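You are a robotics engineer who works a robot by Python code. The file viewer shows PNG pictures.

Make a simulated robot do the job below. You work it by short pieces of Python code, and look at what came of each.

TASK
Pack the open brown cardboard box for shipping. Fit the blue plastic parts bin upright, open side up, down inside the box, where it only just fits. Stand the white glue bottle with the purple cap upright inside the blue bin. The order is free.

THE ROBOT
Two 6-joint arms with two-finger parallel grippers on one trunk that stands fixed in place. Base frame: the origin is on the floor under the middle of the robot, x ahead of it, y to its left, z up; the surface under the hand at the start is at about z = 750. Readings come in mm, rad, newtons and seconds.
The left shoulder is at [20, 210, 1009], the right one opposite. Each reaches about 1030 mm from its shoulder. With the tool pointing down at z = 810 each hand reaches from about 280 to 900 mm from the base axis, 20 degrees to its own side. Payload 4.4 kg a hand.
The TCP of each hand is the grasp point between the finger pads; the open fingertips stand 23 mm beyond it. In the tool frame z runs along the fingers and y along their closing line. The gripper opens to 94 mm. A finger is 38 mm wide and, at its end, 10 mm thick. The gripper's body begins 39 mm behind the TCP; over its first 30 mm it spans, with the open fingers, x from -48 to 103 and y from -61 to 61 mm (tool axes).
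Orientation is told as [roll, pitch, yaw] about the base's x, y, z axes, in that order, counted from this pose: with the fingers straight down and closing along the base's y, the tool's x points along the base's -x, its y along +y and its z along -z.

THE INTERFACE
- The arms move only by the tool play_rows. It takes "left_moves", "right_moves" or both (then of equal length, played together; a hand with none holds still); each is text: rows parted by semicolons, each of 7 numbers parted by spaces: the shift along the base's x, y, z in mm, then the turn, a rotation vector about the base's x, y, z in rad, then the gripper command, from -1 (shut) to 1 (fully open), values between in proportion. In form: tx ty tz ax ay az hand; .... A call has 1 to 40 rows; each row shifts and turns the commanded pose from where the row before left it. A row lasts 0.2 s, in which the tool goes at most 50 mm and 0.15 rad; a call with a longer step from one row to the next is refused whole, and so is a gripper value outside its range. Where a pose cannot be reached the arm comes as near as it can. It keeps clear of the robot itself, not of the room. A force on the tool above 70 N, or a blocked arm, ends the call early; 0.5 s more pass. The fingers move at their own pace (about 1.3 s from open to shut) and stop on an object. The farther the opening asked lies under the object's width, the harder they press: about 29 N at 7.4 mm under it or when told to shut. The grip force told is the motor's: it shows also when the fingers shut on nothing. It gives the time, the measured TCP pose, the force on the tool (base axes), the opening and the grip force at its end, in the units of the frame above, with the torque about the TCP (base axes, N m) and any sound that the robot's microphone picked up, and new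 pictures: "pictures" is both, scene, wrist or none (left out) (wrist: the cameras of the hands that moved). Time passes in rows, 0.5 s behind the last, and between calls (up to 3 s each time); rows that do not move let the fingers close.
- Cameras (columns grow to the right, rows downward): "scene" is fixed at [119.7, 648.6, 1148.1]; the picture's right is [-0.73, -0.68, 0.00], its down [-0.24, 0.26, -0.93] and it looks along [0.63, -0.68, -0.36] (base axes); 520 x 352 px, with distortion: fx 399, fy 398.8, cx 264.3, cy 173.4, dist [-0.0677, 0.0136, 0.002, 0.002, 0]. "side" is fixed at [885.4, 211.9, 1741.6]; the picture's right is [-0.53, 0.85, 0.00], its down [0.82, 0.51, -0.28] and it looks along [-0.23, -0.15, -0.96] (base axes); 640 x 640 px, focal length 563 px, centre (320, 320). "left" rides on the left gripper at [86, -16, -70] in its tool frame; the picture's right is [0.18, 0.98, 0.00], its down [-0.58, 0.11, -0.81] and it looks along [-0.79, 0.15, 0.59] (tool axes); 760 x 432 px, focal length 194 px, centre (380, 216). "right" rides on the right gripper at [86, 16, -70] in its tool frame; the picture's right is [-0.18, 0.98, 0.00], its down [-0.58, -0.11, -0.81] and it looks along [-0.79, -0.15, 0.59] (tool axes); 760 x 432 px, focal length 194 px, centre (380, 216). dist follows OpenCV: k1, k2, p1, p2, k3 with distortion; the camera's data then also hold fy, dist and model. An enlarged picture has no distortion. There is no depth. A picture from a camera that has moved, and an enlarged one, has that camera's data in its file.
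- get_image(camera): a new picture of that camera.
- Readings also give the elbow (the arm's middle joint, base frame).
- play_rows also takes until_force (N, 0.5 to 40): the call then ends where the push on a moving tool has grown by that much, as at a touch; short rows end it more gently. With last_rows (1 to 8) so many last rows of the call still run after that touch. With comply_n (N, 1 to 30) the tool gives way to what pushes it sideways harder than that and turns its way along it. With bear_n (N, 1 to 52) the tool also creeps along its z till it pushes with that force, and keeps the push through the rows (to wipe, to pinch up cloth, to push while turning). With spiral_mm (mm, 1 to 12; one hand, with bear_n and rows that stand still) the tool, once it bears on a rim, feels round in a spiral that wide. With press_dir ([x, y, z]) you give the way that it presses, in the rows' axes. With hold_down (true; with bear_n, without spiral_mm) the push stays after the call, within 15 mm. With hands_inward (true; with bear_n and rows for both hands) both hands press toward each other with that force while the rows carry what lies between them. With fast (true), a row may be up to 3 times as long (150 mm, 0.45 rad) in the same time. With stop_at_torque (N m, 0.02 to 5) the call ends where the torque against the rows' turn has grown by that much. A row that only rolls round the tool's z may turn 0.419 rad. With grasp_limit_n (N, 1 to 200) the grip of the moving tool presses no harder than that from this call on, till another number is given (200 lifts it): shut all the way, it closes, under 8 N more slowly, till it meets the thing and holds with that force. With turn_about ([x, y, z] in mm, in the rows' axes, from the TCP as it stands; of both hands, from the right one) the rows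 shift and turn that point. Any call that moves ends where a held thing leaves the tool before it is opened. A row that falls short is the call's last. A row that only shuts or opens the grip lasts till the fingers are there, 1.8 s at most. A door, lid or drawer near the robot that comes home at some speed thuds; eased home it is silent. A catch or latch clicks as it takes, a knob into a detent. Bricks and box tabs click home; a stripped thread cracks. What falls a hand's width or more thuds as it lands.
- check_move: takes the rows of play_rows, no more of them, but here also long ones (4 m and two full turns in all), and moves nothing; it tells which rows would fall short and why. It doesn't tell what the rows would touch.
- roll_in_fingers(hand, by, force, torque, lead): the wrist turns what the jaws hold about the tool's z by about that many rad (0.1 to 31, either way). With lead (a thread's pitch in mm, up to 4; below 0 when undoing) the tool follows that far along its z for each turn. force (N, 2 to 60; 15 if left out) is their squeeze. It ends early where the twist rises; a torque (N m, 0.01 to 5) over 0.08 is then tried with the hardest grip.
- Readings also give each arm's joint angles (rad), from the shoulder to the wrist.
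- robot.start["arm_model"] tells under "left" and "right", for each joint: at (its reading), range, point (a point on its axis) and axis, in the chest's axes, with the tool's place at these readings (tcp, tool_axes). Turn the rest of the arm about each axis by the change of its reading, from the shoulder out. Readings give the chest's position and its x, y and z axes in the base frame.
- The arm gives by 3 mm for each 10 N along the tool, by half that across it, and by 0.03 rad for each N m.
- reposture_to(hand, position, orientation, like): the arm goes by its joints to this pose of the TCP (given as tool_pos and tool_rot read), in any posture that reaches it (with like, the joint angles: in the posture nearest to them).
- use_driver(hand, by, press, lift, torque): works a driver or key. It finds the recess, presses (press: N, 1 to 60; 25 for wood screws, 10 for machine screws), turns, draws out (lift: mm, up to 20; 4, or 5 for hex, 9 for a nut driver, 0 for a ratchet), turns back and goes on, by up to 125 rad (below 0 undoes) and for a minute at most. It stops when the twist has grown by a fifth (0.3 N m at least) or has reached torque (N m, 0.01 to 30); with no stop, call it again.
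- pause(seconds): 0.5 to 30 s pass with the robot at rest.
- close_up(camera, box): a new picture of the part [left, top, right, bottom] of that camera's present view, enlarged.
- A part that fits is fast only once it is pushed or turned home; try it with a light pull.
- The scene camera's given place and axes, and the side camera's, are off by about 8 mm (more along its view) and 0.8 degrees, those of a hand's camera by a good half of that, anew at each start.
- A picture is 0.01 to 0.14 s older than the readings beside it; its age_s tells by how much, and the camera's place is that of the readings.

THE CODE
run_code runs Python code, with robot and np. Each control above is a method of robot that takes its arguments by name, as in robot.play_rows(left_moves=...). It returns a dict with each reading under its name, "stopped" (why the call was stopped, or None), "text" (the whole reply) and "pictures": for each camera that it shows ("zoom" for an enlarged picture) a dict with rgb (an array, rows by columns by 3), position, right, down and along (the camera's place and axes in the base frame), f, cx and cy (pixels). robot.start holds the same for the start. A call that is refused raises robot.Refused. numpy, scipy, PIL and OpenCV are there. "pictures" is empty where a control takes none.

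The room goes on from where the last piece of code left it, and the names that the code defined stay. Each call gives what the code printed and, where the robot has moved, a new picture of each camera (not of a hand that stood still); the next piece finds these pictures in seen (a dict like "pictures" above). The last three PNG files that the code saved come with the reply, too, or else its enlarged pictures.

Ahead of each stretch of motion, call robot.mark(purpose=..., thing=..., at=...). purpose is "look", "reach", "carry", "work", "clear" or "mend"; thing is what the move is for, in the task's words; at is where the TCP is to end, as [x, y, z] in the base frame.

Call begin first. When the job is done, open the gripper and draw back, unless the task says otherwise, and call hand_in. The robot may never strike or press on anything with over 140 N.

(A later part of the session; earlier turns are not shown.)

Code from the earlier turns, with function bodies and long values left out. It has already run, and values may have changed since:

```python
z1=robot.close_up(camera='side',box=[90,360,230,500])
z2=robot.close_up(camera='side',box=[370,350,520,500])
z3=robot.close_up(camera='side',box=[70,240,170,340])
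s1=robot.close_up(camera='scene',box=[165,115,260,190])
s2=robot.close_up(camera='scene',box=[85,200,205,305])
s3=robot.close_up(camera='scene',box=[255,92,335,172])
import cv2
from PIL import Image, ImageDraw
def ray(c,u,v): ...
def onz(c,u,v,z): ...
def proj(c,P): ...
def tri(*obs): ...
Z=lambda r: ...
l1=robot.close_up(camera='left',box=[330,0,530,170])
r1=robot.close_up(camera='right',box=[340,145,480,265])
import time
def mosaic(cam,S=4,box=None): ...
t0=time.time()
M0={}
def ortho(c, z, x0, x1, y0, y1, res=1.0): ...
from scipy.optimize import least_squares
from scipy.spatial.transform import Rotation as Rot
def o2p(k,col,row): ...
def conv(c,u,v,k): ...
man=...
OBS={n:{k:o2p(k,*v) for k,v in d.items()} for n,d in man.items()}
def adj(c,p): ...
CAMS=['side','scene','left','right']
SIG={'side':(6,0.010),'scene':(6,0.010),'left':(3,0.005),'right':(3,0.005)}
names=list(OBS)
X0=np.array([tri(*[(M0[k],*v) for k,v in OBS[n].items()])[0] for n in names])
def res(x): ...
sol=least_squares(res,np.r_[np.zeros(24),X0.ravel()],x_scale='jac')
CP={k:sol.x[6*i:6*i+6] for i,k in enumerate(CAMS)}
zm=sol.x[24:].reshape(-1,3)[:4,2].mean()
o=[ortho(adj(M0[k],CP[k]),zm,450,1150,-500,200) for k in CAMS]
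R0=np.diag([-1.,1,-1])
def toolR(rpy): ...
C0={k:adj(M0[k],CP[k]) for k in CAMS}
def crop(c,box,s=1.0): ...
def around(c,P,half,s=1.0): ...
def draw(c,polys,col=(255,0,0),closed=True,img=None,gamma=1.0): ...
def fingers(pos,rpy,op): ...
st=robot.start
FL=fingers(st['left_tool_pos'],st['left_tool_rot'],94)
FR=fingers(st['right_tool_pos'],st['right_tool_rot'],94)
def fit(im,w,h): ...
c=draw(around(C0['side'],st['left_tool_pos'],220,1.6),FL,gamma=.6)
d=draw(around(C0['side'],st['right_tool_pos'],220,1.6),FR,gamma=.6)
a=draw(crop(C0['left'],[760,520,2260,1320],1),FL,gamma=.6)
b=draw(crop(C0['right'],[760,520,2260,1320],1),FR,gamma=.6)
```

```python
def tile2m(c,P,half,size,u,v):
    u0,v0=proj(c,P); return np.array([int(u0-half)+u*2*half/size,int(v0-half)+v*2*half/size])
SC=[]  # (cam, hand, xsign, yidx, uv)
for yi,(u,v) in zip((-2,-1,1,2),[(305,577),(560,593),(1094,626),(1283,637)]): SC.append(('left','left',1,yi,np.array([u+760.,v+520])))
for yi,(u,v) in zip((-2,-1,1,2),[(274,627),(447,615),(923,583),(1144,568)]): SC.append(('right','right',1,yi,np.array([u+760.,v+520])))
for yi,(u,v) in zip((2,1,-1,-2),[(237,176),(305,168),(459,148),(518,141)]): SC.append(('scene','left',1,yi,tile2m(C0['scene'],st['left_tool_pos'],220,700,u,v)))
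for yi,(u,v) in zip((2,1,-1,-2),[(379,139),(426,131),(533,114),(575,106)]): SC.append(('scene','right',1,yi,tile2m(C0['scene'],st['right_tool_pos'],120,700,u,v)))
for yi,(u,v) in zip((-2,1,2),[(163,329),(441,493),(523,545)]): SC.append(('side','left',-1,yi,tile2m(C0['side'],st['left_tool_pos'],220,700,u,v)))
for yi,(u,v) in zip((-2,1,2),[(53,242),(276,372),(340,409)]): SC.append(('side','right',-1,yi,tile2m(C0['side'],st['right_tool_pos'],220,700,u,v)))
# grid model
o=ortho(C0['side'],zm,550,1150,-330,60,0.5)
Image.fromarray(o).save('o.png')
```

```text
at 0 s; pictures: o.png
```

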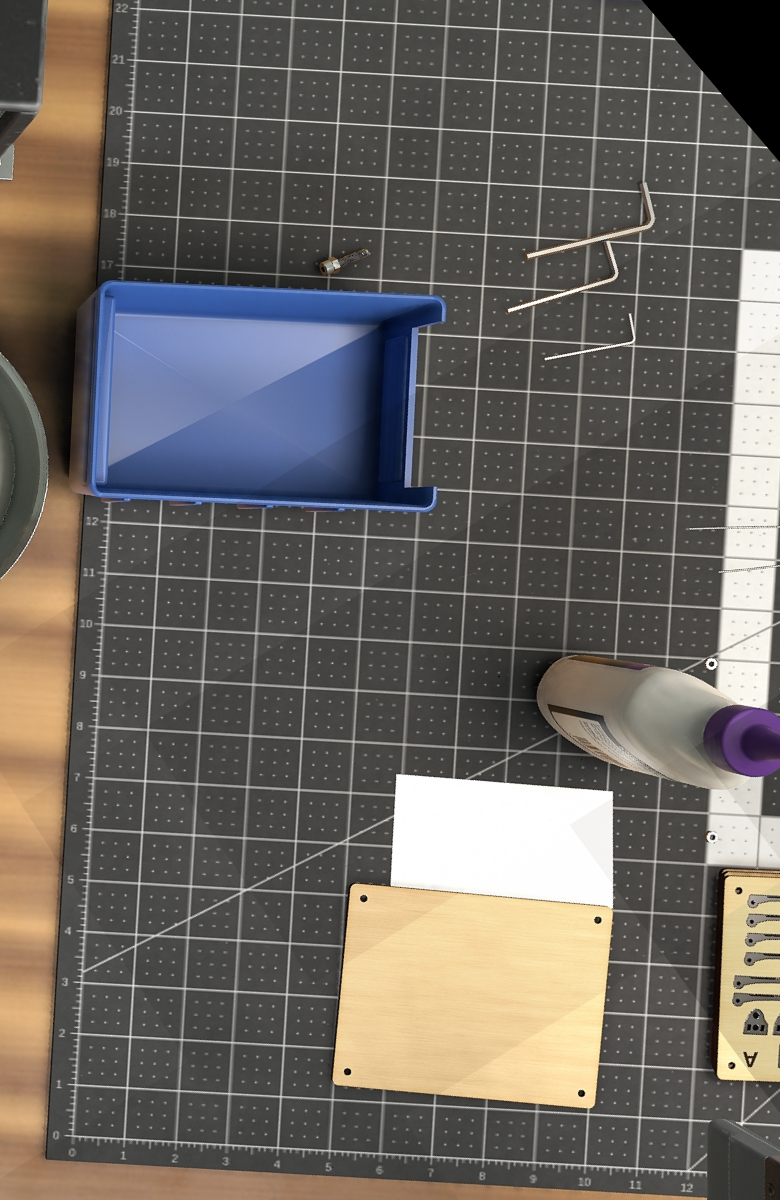

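```python
from scipy.ndimage import gaussian_filter1d
def gridP(g,i,j):
    x0,y0,a,p1,p2,z=g
    e1=np.array([np.cos(a),np.sin(a),0]);e2=np.array([np.sin(a),-np.cos(a),0])
    return np.array([x0,y0,z])+np.multiply.outer(np.asarray(i)*p1,e1)+np.multiply.outer(np.asarray(j)*p2,e2)
G=np.array([582,23.5,np.arctan2(-1.4545,25.61),25.65,25.65,zm])
def sample(c,P,gray=None):
    sh=P.shape[:-1];uv=proj(c,P.reshape(-1,3))-0.5
    return cv2.remap(gray if gray is not None else c['rgb'],uv[:,0].reshape(sh).astype(np.float32),uv[:,1].reshape(sh).astype(np.float32),cv2.INTER_LINEAR)
def detect(c,G,rng=5,maxd=1400):
    gray=c['rgb'].astype(np.float32).mean(2);H,W=gray.shape;out=[]
    t=np.arange(-10,10.01,0.2)
    for i in range(1,22):
        for j in range(1,32):
            P=gridP(G,i,j); w=(P-c['position'])@c['along']
            if w<20 or np.linalg.norm(P-c['position'])>maxd: continue
            u,v=proj(c,P)
            if not(20<u<W-20 and 20<v<H-20): continue
            I,J=np.meshgrid(i+t/G[3],j+t/G[4],indexing='ij')
            p=sample(c,gridP(G,I,J),gray)
            if np.median(p)>130 or p.min()<8: continue
            off=[]
            for ax in (1,0):
                pr=gaussian_filter1d(np.percentile(p,30,axis=ax),1.5);bg=np.median(pr)
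                k=np.argmax(pr)
                if abs(t[k])>rng or pr[k]-bg<12: break
                far=np.abs(t-t[k])>4
                if np.abs(pr[far]-bg).max()>0.3*(pr[k]-bg): break
                wgt=np.clip(pr-bg-0.4*(pr[k]-bg),0,None);off.append((wgt*t).sum()/wgt.sum())
            if len(off)==2: out.append((i,j,*proj(c,gridP(G,i+off[0]/G[3],j+off[1]/G[4]))))
    return np.array(out)
GD={k:detect(C0[k],G) for k in CAMS};print({k:len(v) for k,v in GD.items()})
POSE0={h:(np.array(st[h+'_tool_pos']),toolR(st[h+'_tool_rot'])) for h in ('left','right')}
def screw(s,xs,yi): return np.array([xs*s[0],np.sign(yi)*s[abs(yi)],s[3]])
def res2(x,split=False):
    cs={k:adj(M0[k],x[6*i:6*i+6]) for i,k in enumerate(CAMS)}
    g=x[24:30];s=x[30:34];P=x[34:].reshape(-1,3);r={'prior':[],'pts':[],'sc':[]}
    for i,k in enumerate(CAMS):
        r['prior']+=list(x[6*i:6*i+3]/SIG[k][0])+list(x[6*i+3:6*i+6]/SIG[k][1])
        r['g'+k]=list(((proj(cs[k],gridP(g,GD[k][:,0],GD[k][:,1]))-GD[k][:,2:])/1.0).ravel())
    for n,p in zip(names,P):
        for k,v in OBS[n].items(): r['pts']+=list((proj(cs[k],p)-v)/1.5)
    for k,h,xs,yi,uv in SC: r['sc']+=list((proj(cs[k],POSE0[h][0]+POSE0[h][1]@screw(s,xs,yi))-uv)/(4 if k==h else 1.5))
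    return r if split else np.concatenate(list(r.values()))
sol2=least_squares(res2,np.r_[sol.x[:24],G,[24,22,40,-48],sol.x[24:]],x_scale='jac',loss='soft_l1',f_scale=2)
x=sol2.x;CP={k:x[6*i:6*i+6] for i,k in enumerate(CAMS)};np.set_printoptions(precision=4);print(CP);G=x[24:30];SCR=x[30:34];print(G,SCR)
print({k:(round(float(np.std(v)),2),round(float(np.abs(v).max()),2)) for k,v in res2(x,True).items()})
for n,p in zip(names,x[34:].reshape(-1,3)):print(n,p)
C0={k:adj(M0[k],CP[k]) for k in CAMS}
```

```text
{'side': 169, 'scene': 122, 'left': 98, 'right': 137}
{'side': array([-3.5901,  1.7097, -1.7894,  0.0078,  0.0009, -0.0019]), 'scene': array([-0.1723, -9.3585, -3.2981, -0.001 ,  0.0063, -0.0114]), 'left': array([ 2.0812, -0.9076,  0.0571, -0.0019,  0.0088,  0.0018]), 'right': array([-4.9245,  3.1652,  1.2042,  0.0071,  0.0041,  0.007 ])}
[577.4943  24.9401  -0.0564  25.4233  25.4345 753.6193] [ 26.0011  21.7925  39.6746 -49.8524]
{'prior': (0.86, 1.76), 'pts': (0.51, 1.95), 'sc': (0.39, 1.19), 'gside': (0.18, 0.37), 'gscene': (0.08, 0.25), 'gleft': (0.25, 0.85), 'gright': (0.18, 0.61)}
p1 [ 756.5182 -134.6839  754.1393]
p2 [ 748.6565 -242.0527  753.9215]
w1 [1017.049  -305.4855  753.1433]
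w2 [ 963.2918 -353.7184  753.2973]
h1 [ 696.4895 -118.3327  755.8733]
h2 [ 685.5313 -234.6386  756.819 ]
h3 [ 610.5983 -109.9233  755.7435]
h4 [ 599.9192 -226.272   756.9112]
bx1 [729.8269 249.667  790.0705]
bx2 [774.183  365.2748 789.91  ]
bx3 [616.3721 424.8434 789.8475]
tip [ 789.125  -233.7366  928.5972]
at 0 s; pictures: none, as the robot has not moved
```

```python
def fx(c,k): return adj(c,CP[k])
print(tri((fx(Z(z1),'side'),398,530),(fx(Z(s1),'scene'),96,137)))
print(tri((fx(Z(z1),'side'),570,292),(fx(Z(s1),'scene'),197,176)))
print(tri((fx(Z(z1),'side'),220,42),(fx(Z(s1),'scene'),410,118)))
print(tri((fx(Z(z1),'side'),43,270),(fx(Z(s1),'scene'),308,85)))
o=[ortho(C0[k],824,870,1020,-150,60,0.25) for k in CAMS]
Image.fromarray(np.vstack([np.hstack(o[:2]),np.hstack(o[2:])])).save('a.png')
o=[ortho(C0[k],790,555,795,230,440,0.3) for k in CAMS]
Image.fromarray(np.vstack([np.hstack(o[:2]),np.hstack(o[2:])])).save('b.png')
q1=Z(robot.close_up(camera='side',box=[160,405,235,480]));q2=Z(robot.close_up(camera='scene',box=[172,135,222,180]));q3=Z(robot.close_up(camera='right',box=[485,185,550,240]));q4=Z(robot.close_up(camera='left',box=[195,160,255,225]))
gm=lambda im,g=.6:(255*(im/255.)**g).astype(np.uint8)
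def tiles(ims,cols=2):
    w=max(i.shape[1] for i in ims);h=max(i.shape[0] for i in ims);rows=-(-len(ims)//cols)
    o=np.zeros((rows*h,cols*w,3),np.uint8)
    for n,i in enumerate(ims): o[n//cols*h:n//cols*h+i.shape[0],n%cols*w:n%cols*w+i.shape[1]]=i
    return Image.fromarray(o)
tiles([gm(q['rgb']) for q in (q1,q2,q3,q4)]).save('c.png')
```

```text
(array([992.2,  26.3, 823.6]), [0.1, 0.1])
(array([895. ,  30.3, 822.7]), [0.1, 0.1])
(array([ 888. , -127.7,  822.9]), [0.2, 0.2])
(array([ 985.5, -132.1,  823.8]), [1.2, 1.2])
at 0 s; pictures: a.png, b.png, c.png
```

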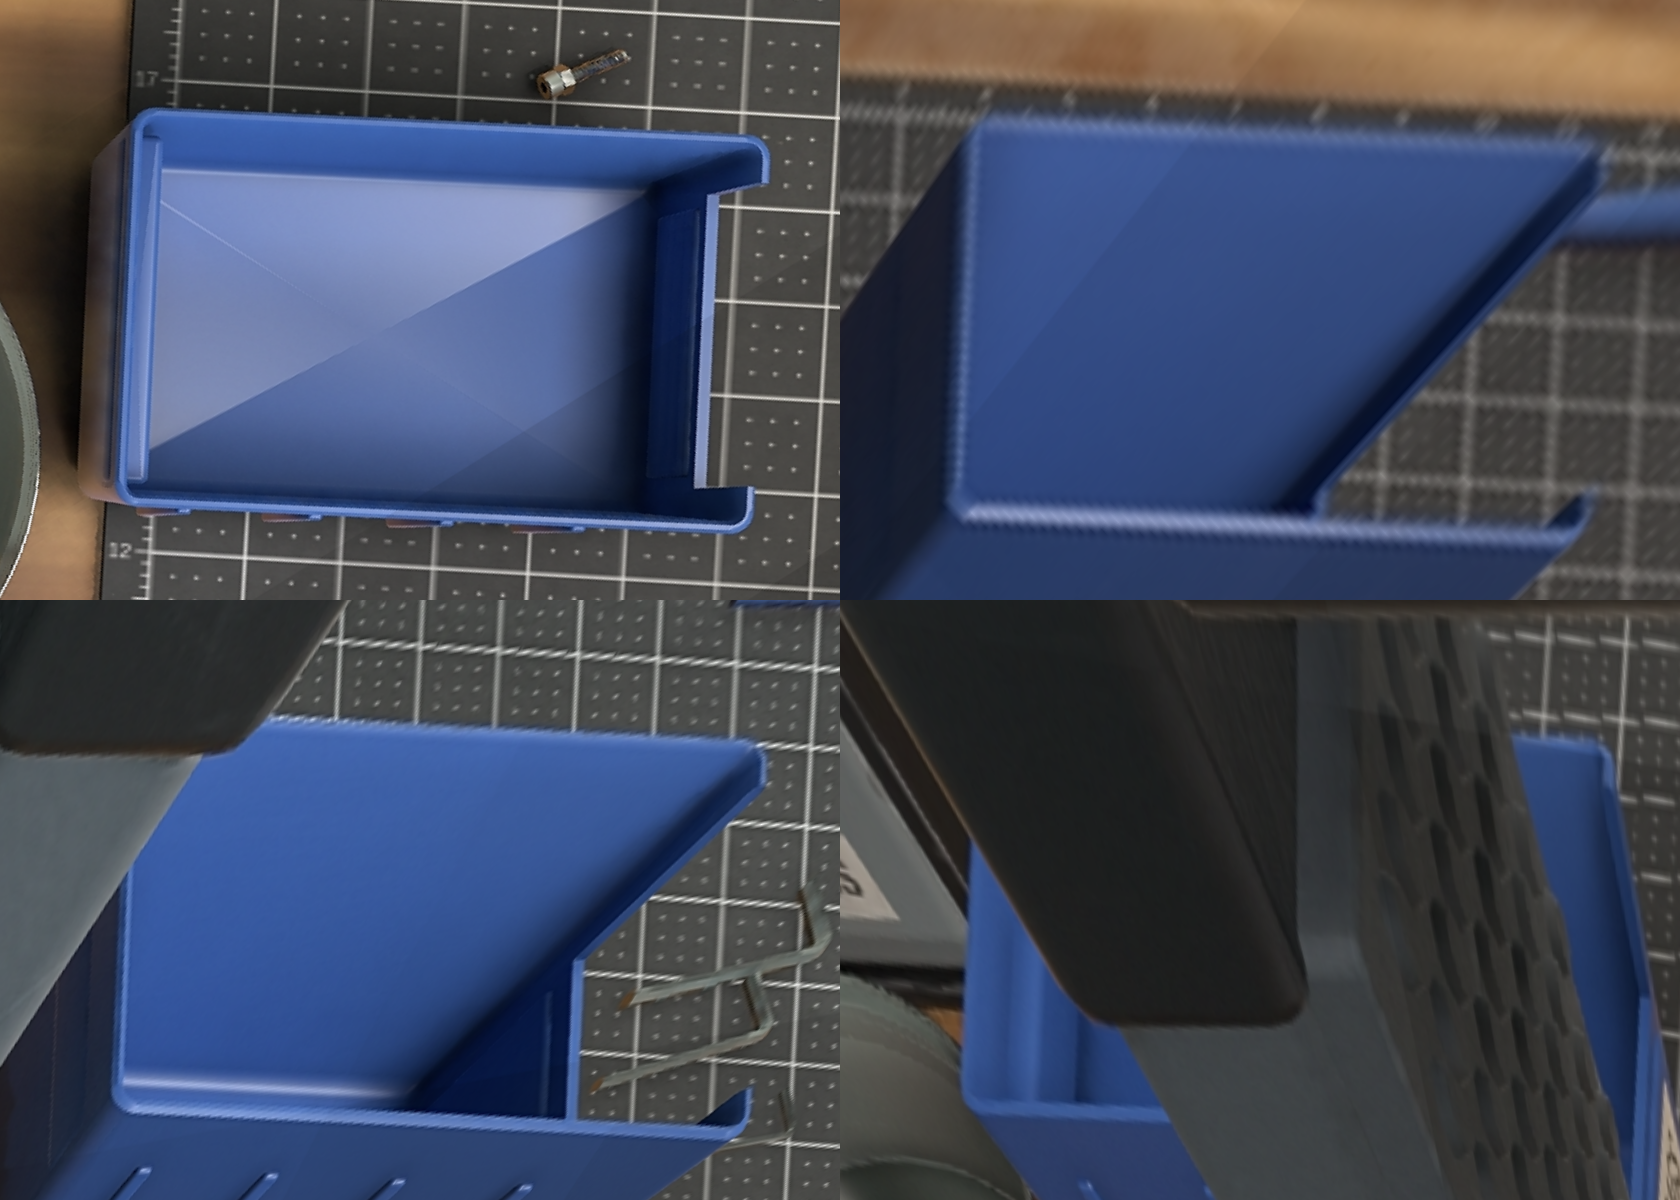

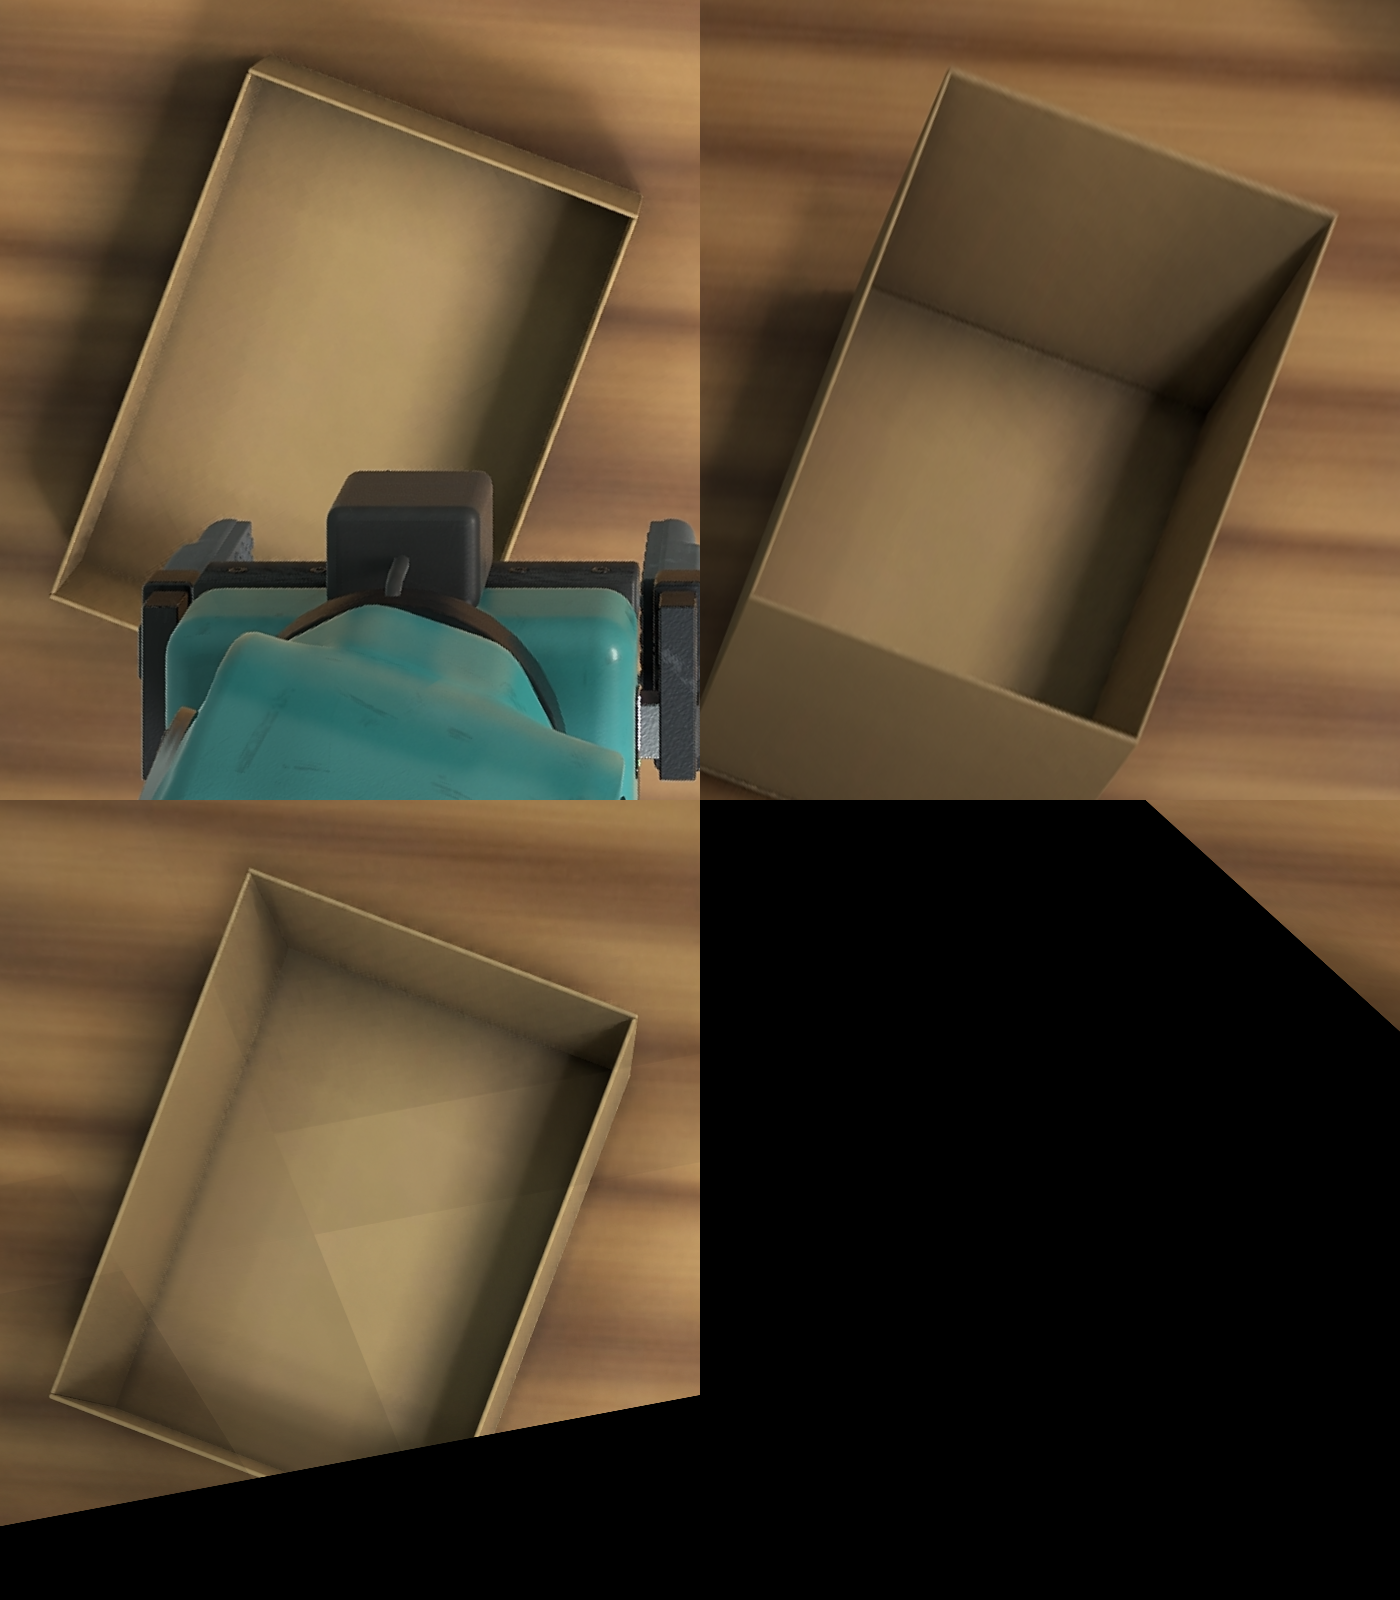

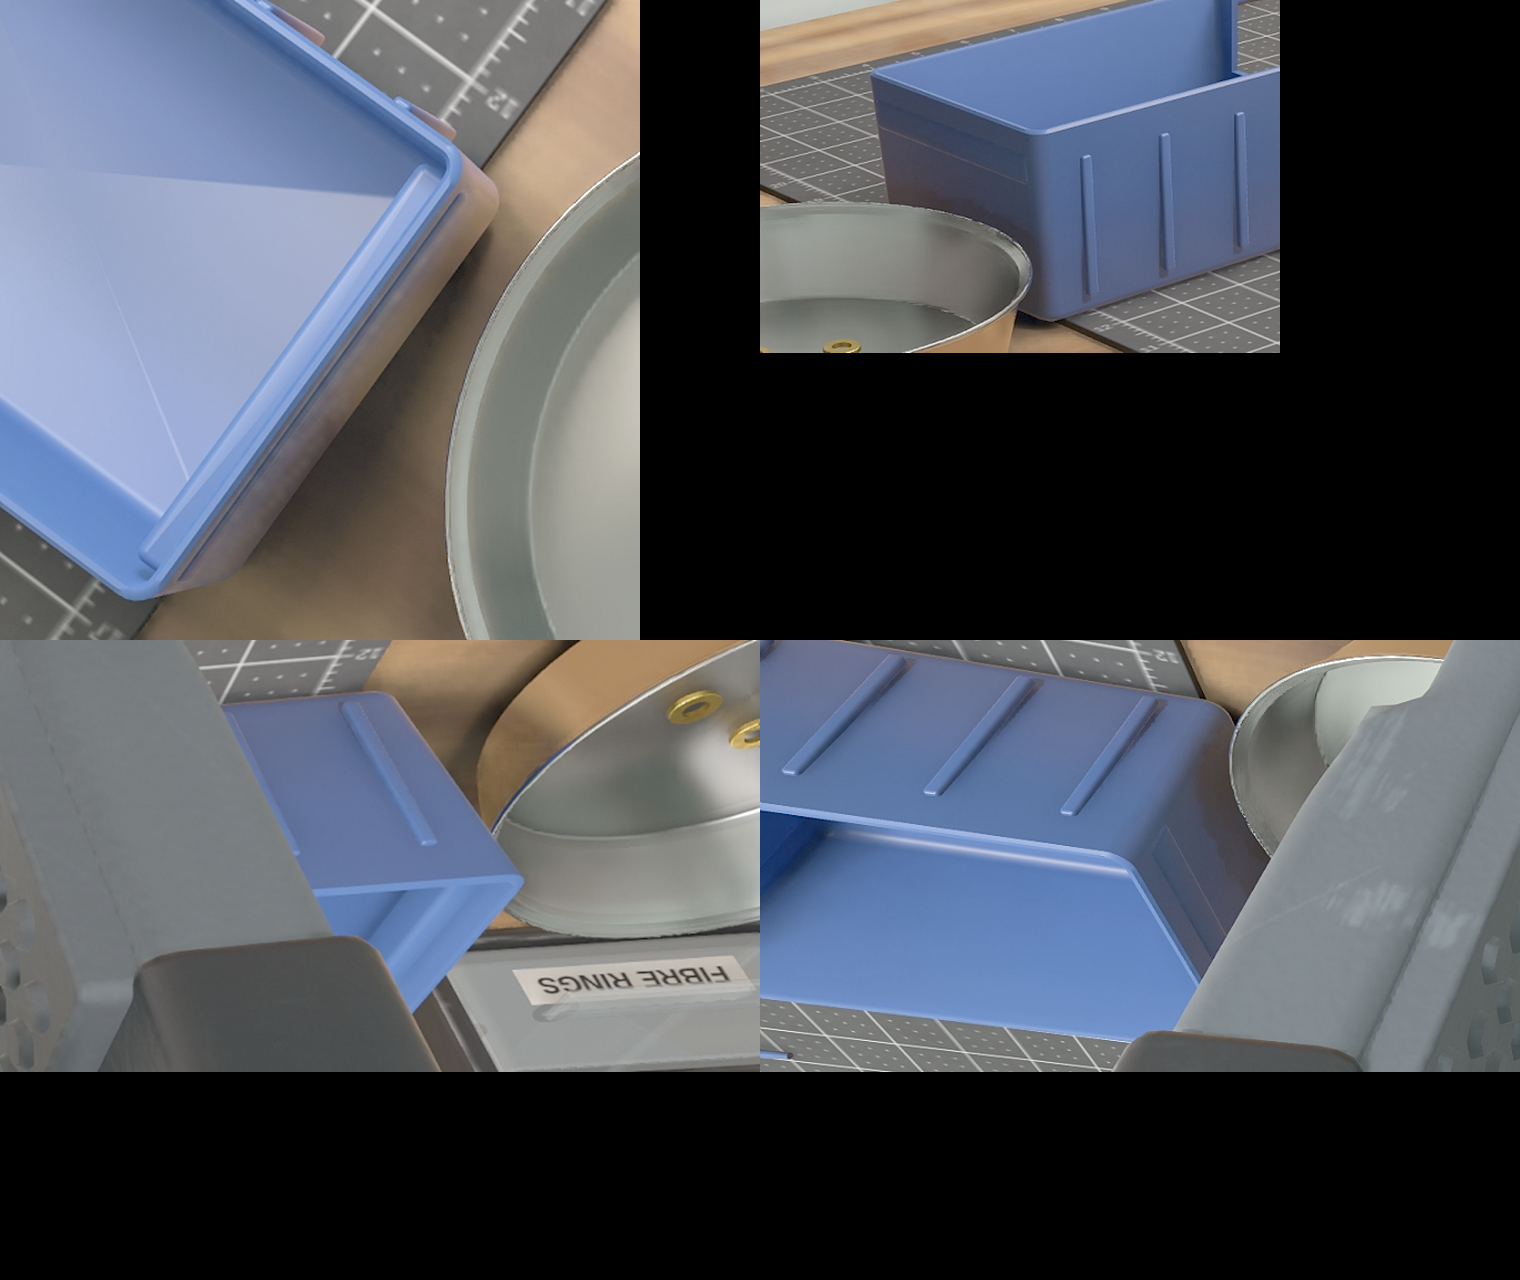

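```python
AM=st['arm_model'];CH=np.array(st['chest position'])
def fk(h,q,pts=False):
    m=AM[h];R=np.eye(3);t=np.zeros(3);J=[]
    for i in range(7):
        a=np.array(m['axis'][i]);p=np.array(m['point'][i]);J.append(R@p+t+CH)
        if not a.any():continue
        Ri=Rot.from_rotvec(a/np.linalg.norm(a)*(q[i]-m['at'][i])).as_matrix()
        t=R@(p-Ri@p)+t;R=R@Ri
    P=R@np.array(m['tcp'])+t+CH;Rt=R@np.array(m['tool_axes']).T
    return (P,Rt,np.array(J)) if pts else (P,Rt)
IDX=[0,1,3,4,5,6]
def ik(h,P,R,q0):
    rg=np.array(AM[h]['range'])[IDX]
    def f(x):
        q=np.zeros(7);q[IDX]=x;p,r=fk(h,q);return np.r_[p-P,200*Rot.from_matrix(r@R.T).as_rotvec()]
    s=least_squares(f,np.clip(np.array(q0)[IDX],rg[:,0]+1e-4,rg[:,1]-1e-4),bounds=(rg[:,0],rg[:,1]))
    q=np.zeros(7);q[IDX]=s.x;return q,np.linalg.norm(s.fun)
def lean(yaw,le,flip=0):
    return Rot.from_euler('z',yaw,degrees=True).as_matrix()@Rot.from_euler('y',-le,degrees=True).as_matrix()@Rot.from_euler('z',flip,degrees=True).as_matrix()@R0
np.set_printoptions(precision=2)
qL=np.array(st['left_joint angles']);qR=np.array(st['right_joint angles'])
for le in (28,32,35,38,42,45):
    q,e=ik('left',np.array([938,26,822]),lean(-2.5,le),qL);q1,e1=ik('left',np.array([930,26,890]),lean(-2.5,le),q)
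    q2,e2=ik('left',np.array([602,364,820]),lean(69.3,le),qL)
    print(le,q,round(e,1),q1,round(e1,1),q2,round(e2,1))
print(fk('left',q,True)[2]);print(fk('left',q2,True)[2])
print('right')
for le in (0,20,30,45,60):
  for yaw in (47,):
    q,e=ik('right',np.array([789,-234,860]),lean(yaw,le),qR);q2,e2=ik('right',np.array([673,337,860]),lean(yaw,le),q);q3,e3=ik('right',np.array([673,337,960]),lean(yaw,le),q)
    print(le,q,round(e,1),q2,round(e2,1),q3,round(e3,1))
# pan rim and the hand's camera housing
Image.fromarray(gm(crop(C0['scene'],[380,0,1000,850],1.5)['rgb'])).save('a.png')
o=[ortho(C0[k],790,800,1060,0,260,0.4) for k in CAMS];tiles(o).save('b.png')
```

```text
28 [-0.26  1.58  0.    0.3  -0.53  0.89  0.39] 4.1 [-0.29  1.45  0.    0.45 -0.54  0.91  0.42] 0.0 [ 0.16  0.74  0.    2.11 -1.67  0.75  2.57] 0.0
32 [-0.26  1.49  0.    0.56 -0.65  0.7   0.53] 0.0 [-0.28  1.36  0.    0.68 -0.66  0.72  0.56] 0.0 [ 0.16  0.75  0.    2.12 -1.74  0.82  2.64] 0.0
35 [-0.25  1.43  0.    0.71 -0.79  0.58  0.67] 0.0 [-0.28  1.32  0.    0.8  -0.77  0.62  0.67] 0.0 [ 0.16  0.76  0.    2.13 -1.79  0.87  2.69] 0.0
38 [-0.24  1.4   0.    0.82 -0.95  0.49  0.84] 0.0 [-0.27  1.29  0.    0.9  -0.91  0.53  0.81] 0.0 [ 0.15  0.77  0.    2.14 -1.83  0.92  2.73] 0.0
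42 [-0.21  1.36  0.    0.94 -1.25  0.39  1.12] 0.0 [-0.25  1.26  0.    1.01 -1.16  0.43  1.05] 0.0 [ 0.15  0.79  0.    2.15 -1.87  0.99  2.77] 0.0
45 [-0.19  1.35  0.    1.   -1.52  0.35  1.37] 0.0 [-0.23  1.24  0.    1.07 -1.39  0.38  1.27] 0.0 [ 0.15  0.8   0.    2.15 -1.9   1.05  2.8 ] 0.0
[[  19.9   149.3   840.2 ]
 [  19.9   210.5  1007.9 ]
 [ 154.26  197.07 1045.79]
 [ 476.81  150.42 1097.11]
 [ 587.82  111.89 1053.28]
 [ 812.96   31.55  947.15]
 [ 862.42   29.39  897.66]]
[[  19.9   149.3   840.2 ]
 [  19.9   210.5  1007.9 ]
 [ 119.36  257.78 1094.75]
 [ 379.84  362.01 1268.34]
 [ 441.98  333.35 1163.23]
 [ 557.67  246.95  945.15]
 [ 575.17  293.26  895.66]]
right
0 [-0.07  1.05  0.    1.15 -0.42  1.01 -0.52] 0.0 [-0.76  1.67  0.    0.25 -0.25  1.46 -0.01] 3.3 [-0.79  1.56  0.    0.24 -0.25  1.56 -0.01] 10.3
20 [-0.01  0.96  0.    1.29 -0.15  0.66 -0.74] 0.0 [-0.75  1.35  0.    1.01 -0.35  0.7   0.15] 0.0 [-0.78  1.26  0.    0.93 -0.3   0.86  0.11] 0.0
30 [ 0.02  0.94  0.    1.32  0.1   0.54 -0.98] 0.0 [-0.74  1.29  0.    1.21 -0.52  0.4   0.31] 0.0 [-0.77  1.18  0.    1.14 -0.39  0.56  0.2 ] 0.0
45 [ 0.09  0.93  0.    1.3   0.64  0.5  -1.51] 0.0 [-0.55  1.25  0.    1.4  -2.57  0.08  2.19] 0.0 [-0.67  1.11  0.    1.48 -1.63  0.11  1.35] 0.0
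60 [ 0.21  0.92  0.    1.69 -1.44 -0.57  0.45] 0.0 [-0.72  1.26  0.    1.34  0.25 -0.28 -0.5 ] 0.0 [-0.63  1.13  0.    1.2   1.87 -0.   -2.19] 0.0
at 0 s; pictures: a.png, b.png
```

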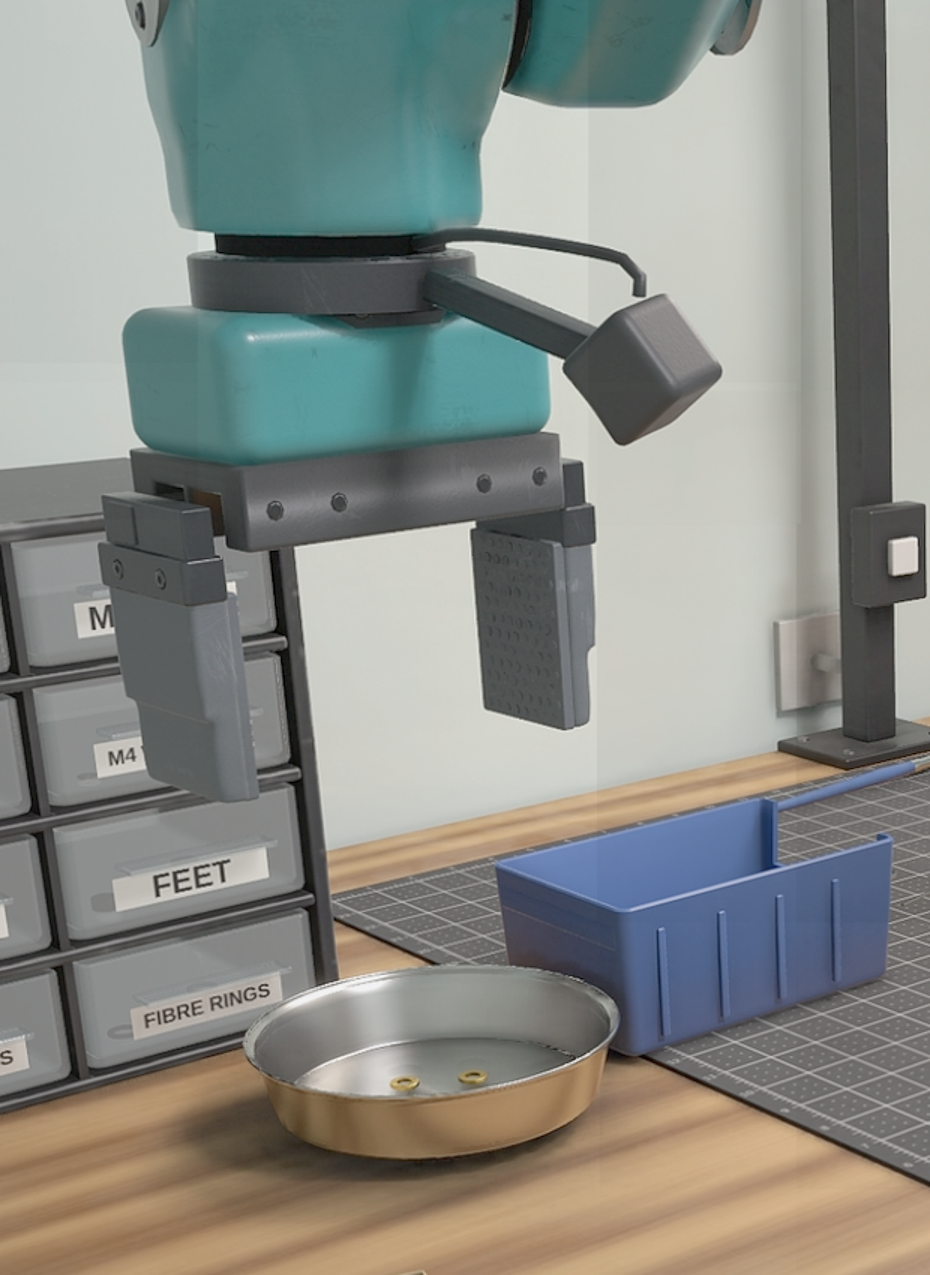

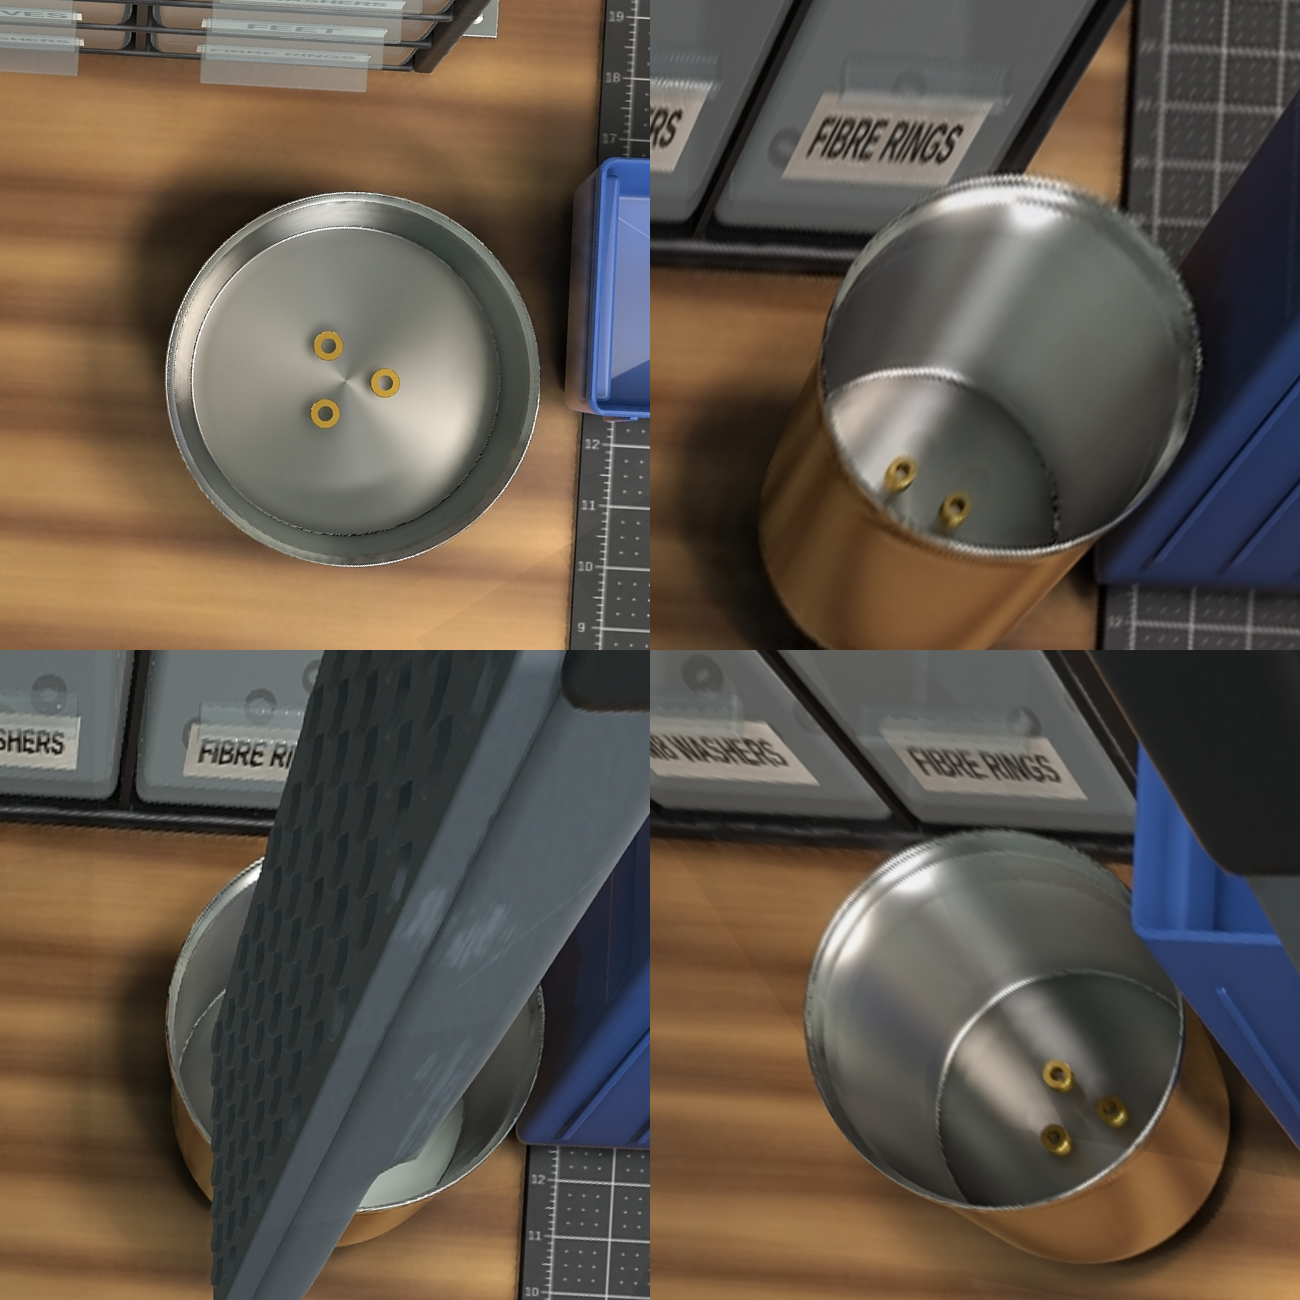

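```python
def rrect(L,W,r,z,n=6):
    P=[]
    for k,(sx,sy) in enumerate(((1,1),(-1,1),(-1,-1),(1,-1))):
        for a in np.linspace(0,np.pi/2,n)+k*np.pi/2: P.append([sx*(L/2-r)+r*np.cos(a),sy*(W/2-r)+r*np.sin(a),z])
    return np.array(P)
Rz=lambda d:Rot.from_euler('z',d,degrees=True).as_matrix()
def binpolys(p,R,dL=4,dW=4): return [rrect(160,100,5,70)@R.T+p,rrect(160-dL,100-dW,5,0)@R.T+p]
BINp=np.array([940.0,-50.6,753.5]);BINR=Rz(-92.55)
BOXp=np.array([673.2,336.9,750.]);BOXR=Rz(-20.7)
def boxpolys(p,R): return [rrect(169.4,124.4,0.01,40,1)@R.T+p,rrect(169.4,124.4,0.01,0,1)@R.T+p]
B=binpolys(BINp,BINR)
tiles([draw(around(C0['side'],BINp+[0,0,35],260,1.6),B,gamma=.7),draw(around(C0['scene'],BINp+[0,0,35],150,2.75),B,gamma=.7),draw(around(C0['left'],BINp+[0,0,35],300,1.38),B,gamma=.7),draw(around(C0['right'],BINp+[0,0,35],220,1.88),B,gamma=.7)]).save('a.png')
B=boxpolys(BOXp,BOXR)
tiles([draw(around(C0['side'],BOXp+[0,0,20],280,1.5),B,gamma=.7),draw(around(C0['scene'],BOXp+[0,0,20],220,1.9),B,gamma=.7)]).save('b.png')
def ell(a,b,z,e=2.5):
    t=np.linspace(0,2*np.pi,48,endpoint=False);return np.stack([a*np.sign(np.cos(t))*np.abs(np.cos(t))**(2/e),b*np.sign(np.sin(t))*np.abs(np.sin(t))**(2/e),0*t+z],1)
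BOTp=np.array([789.1,-233.7,753.6]);BOTR=Rz(55)
def botpolys(p,R): return [q@R.T+p for q in (ell(33,21,5),ell(33,21,60),ell(33,21,100),ell(15,15,130,2),ell(15,15,146,2),ell(3.5,3.5,175,2))]
B=botpolys(BOTp,BOTR)
tiles([draw(around(C0['side'],BOTp+[0,0,85],140,2.5),B,gamma=.7),draw(around(C0['scene'],BOTp+[0,0,85],150,2.33),B,gamma=.7),draw(around(C0['right'],BOTp+[0,0,85],220,1.59),B,gamma=.7)]).save('c.png')
```

```text
at 0 s; pictures: a.png, b.png, c.png
```

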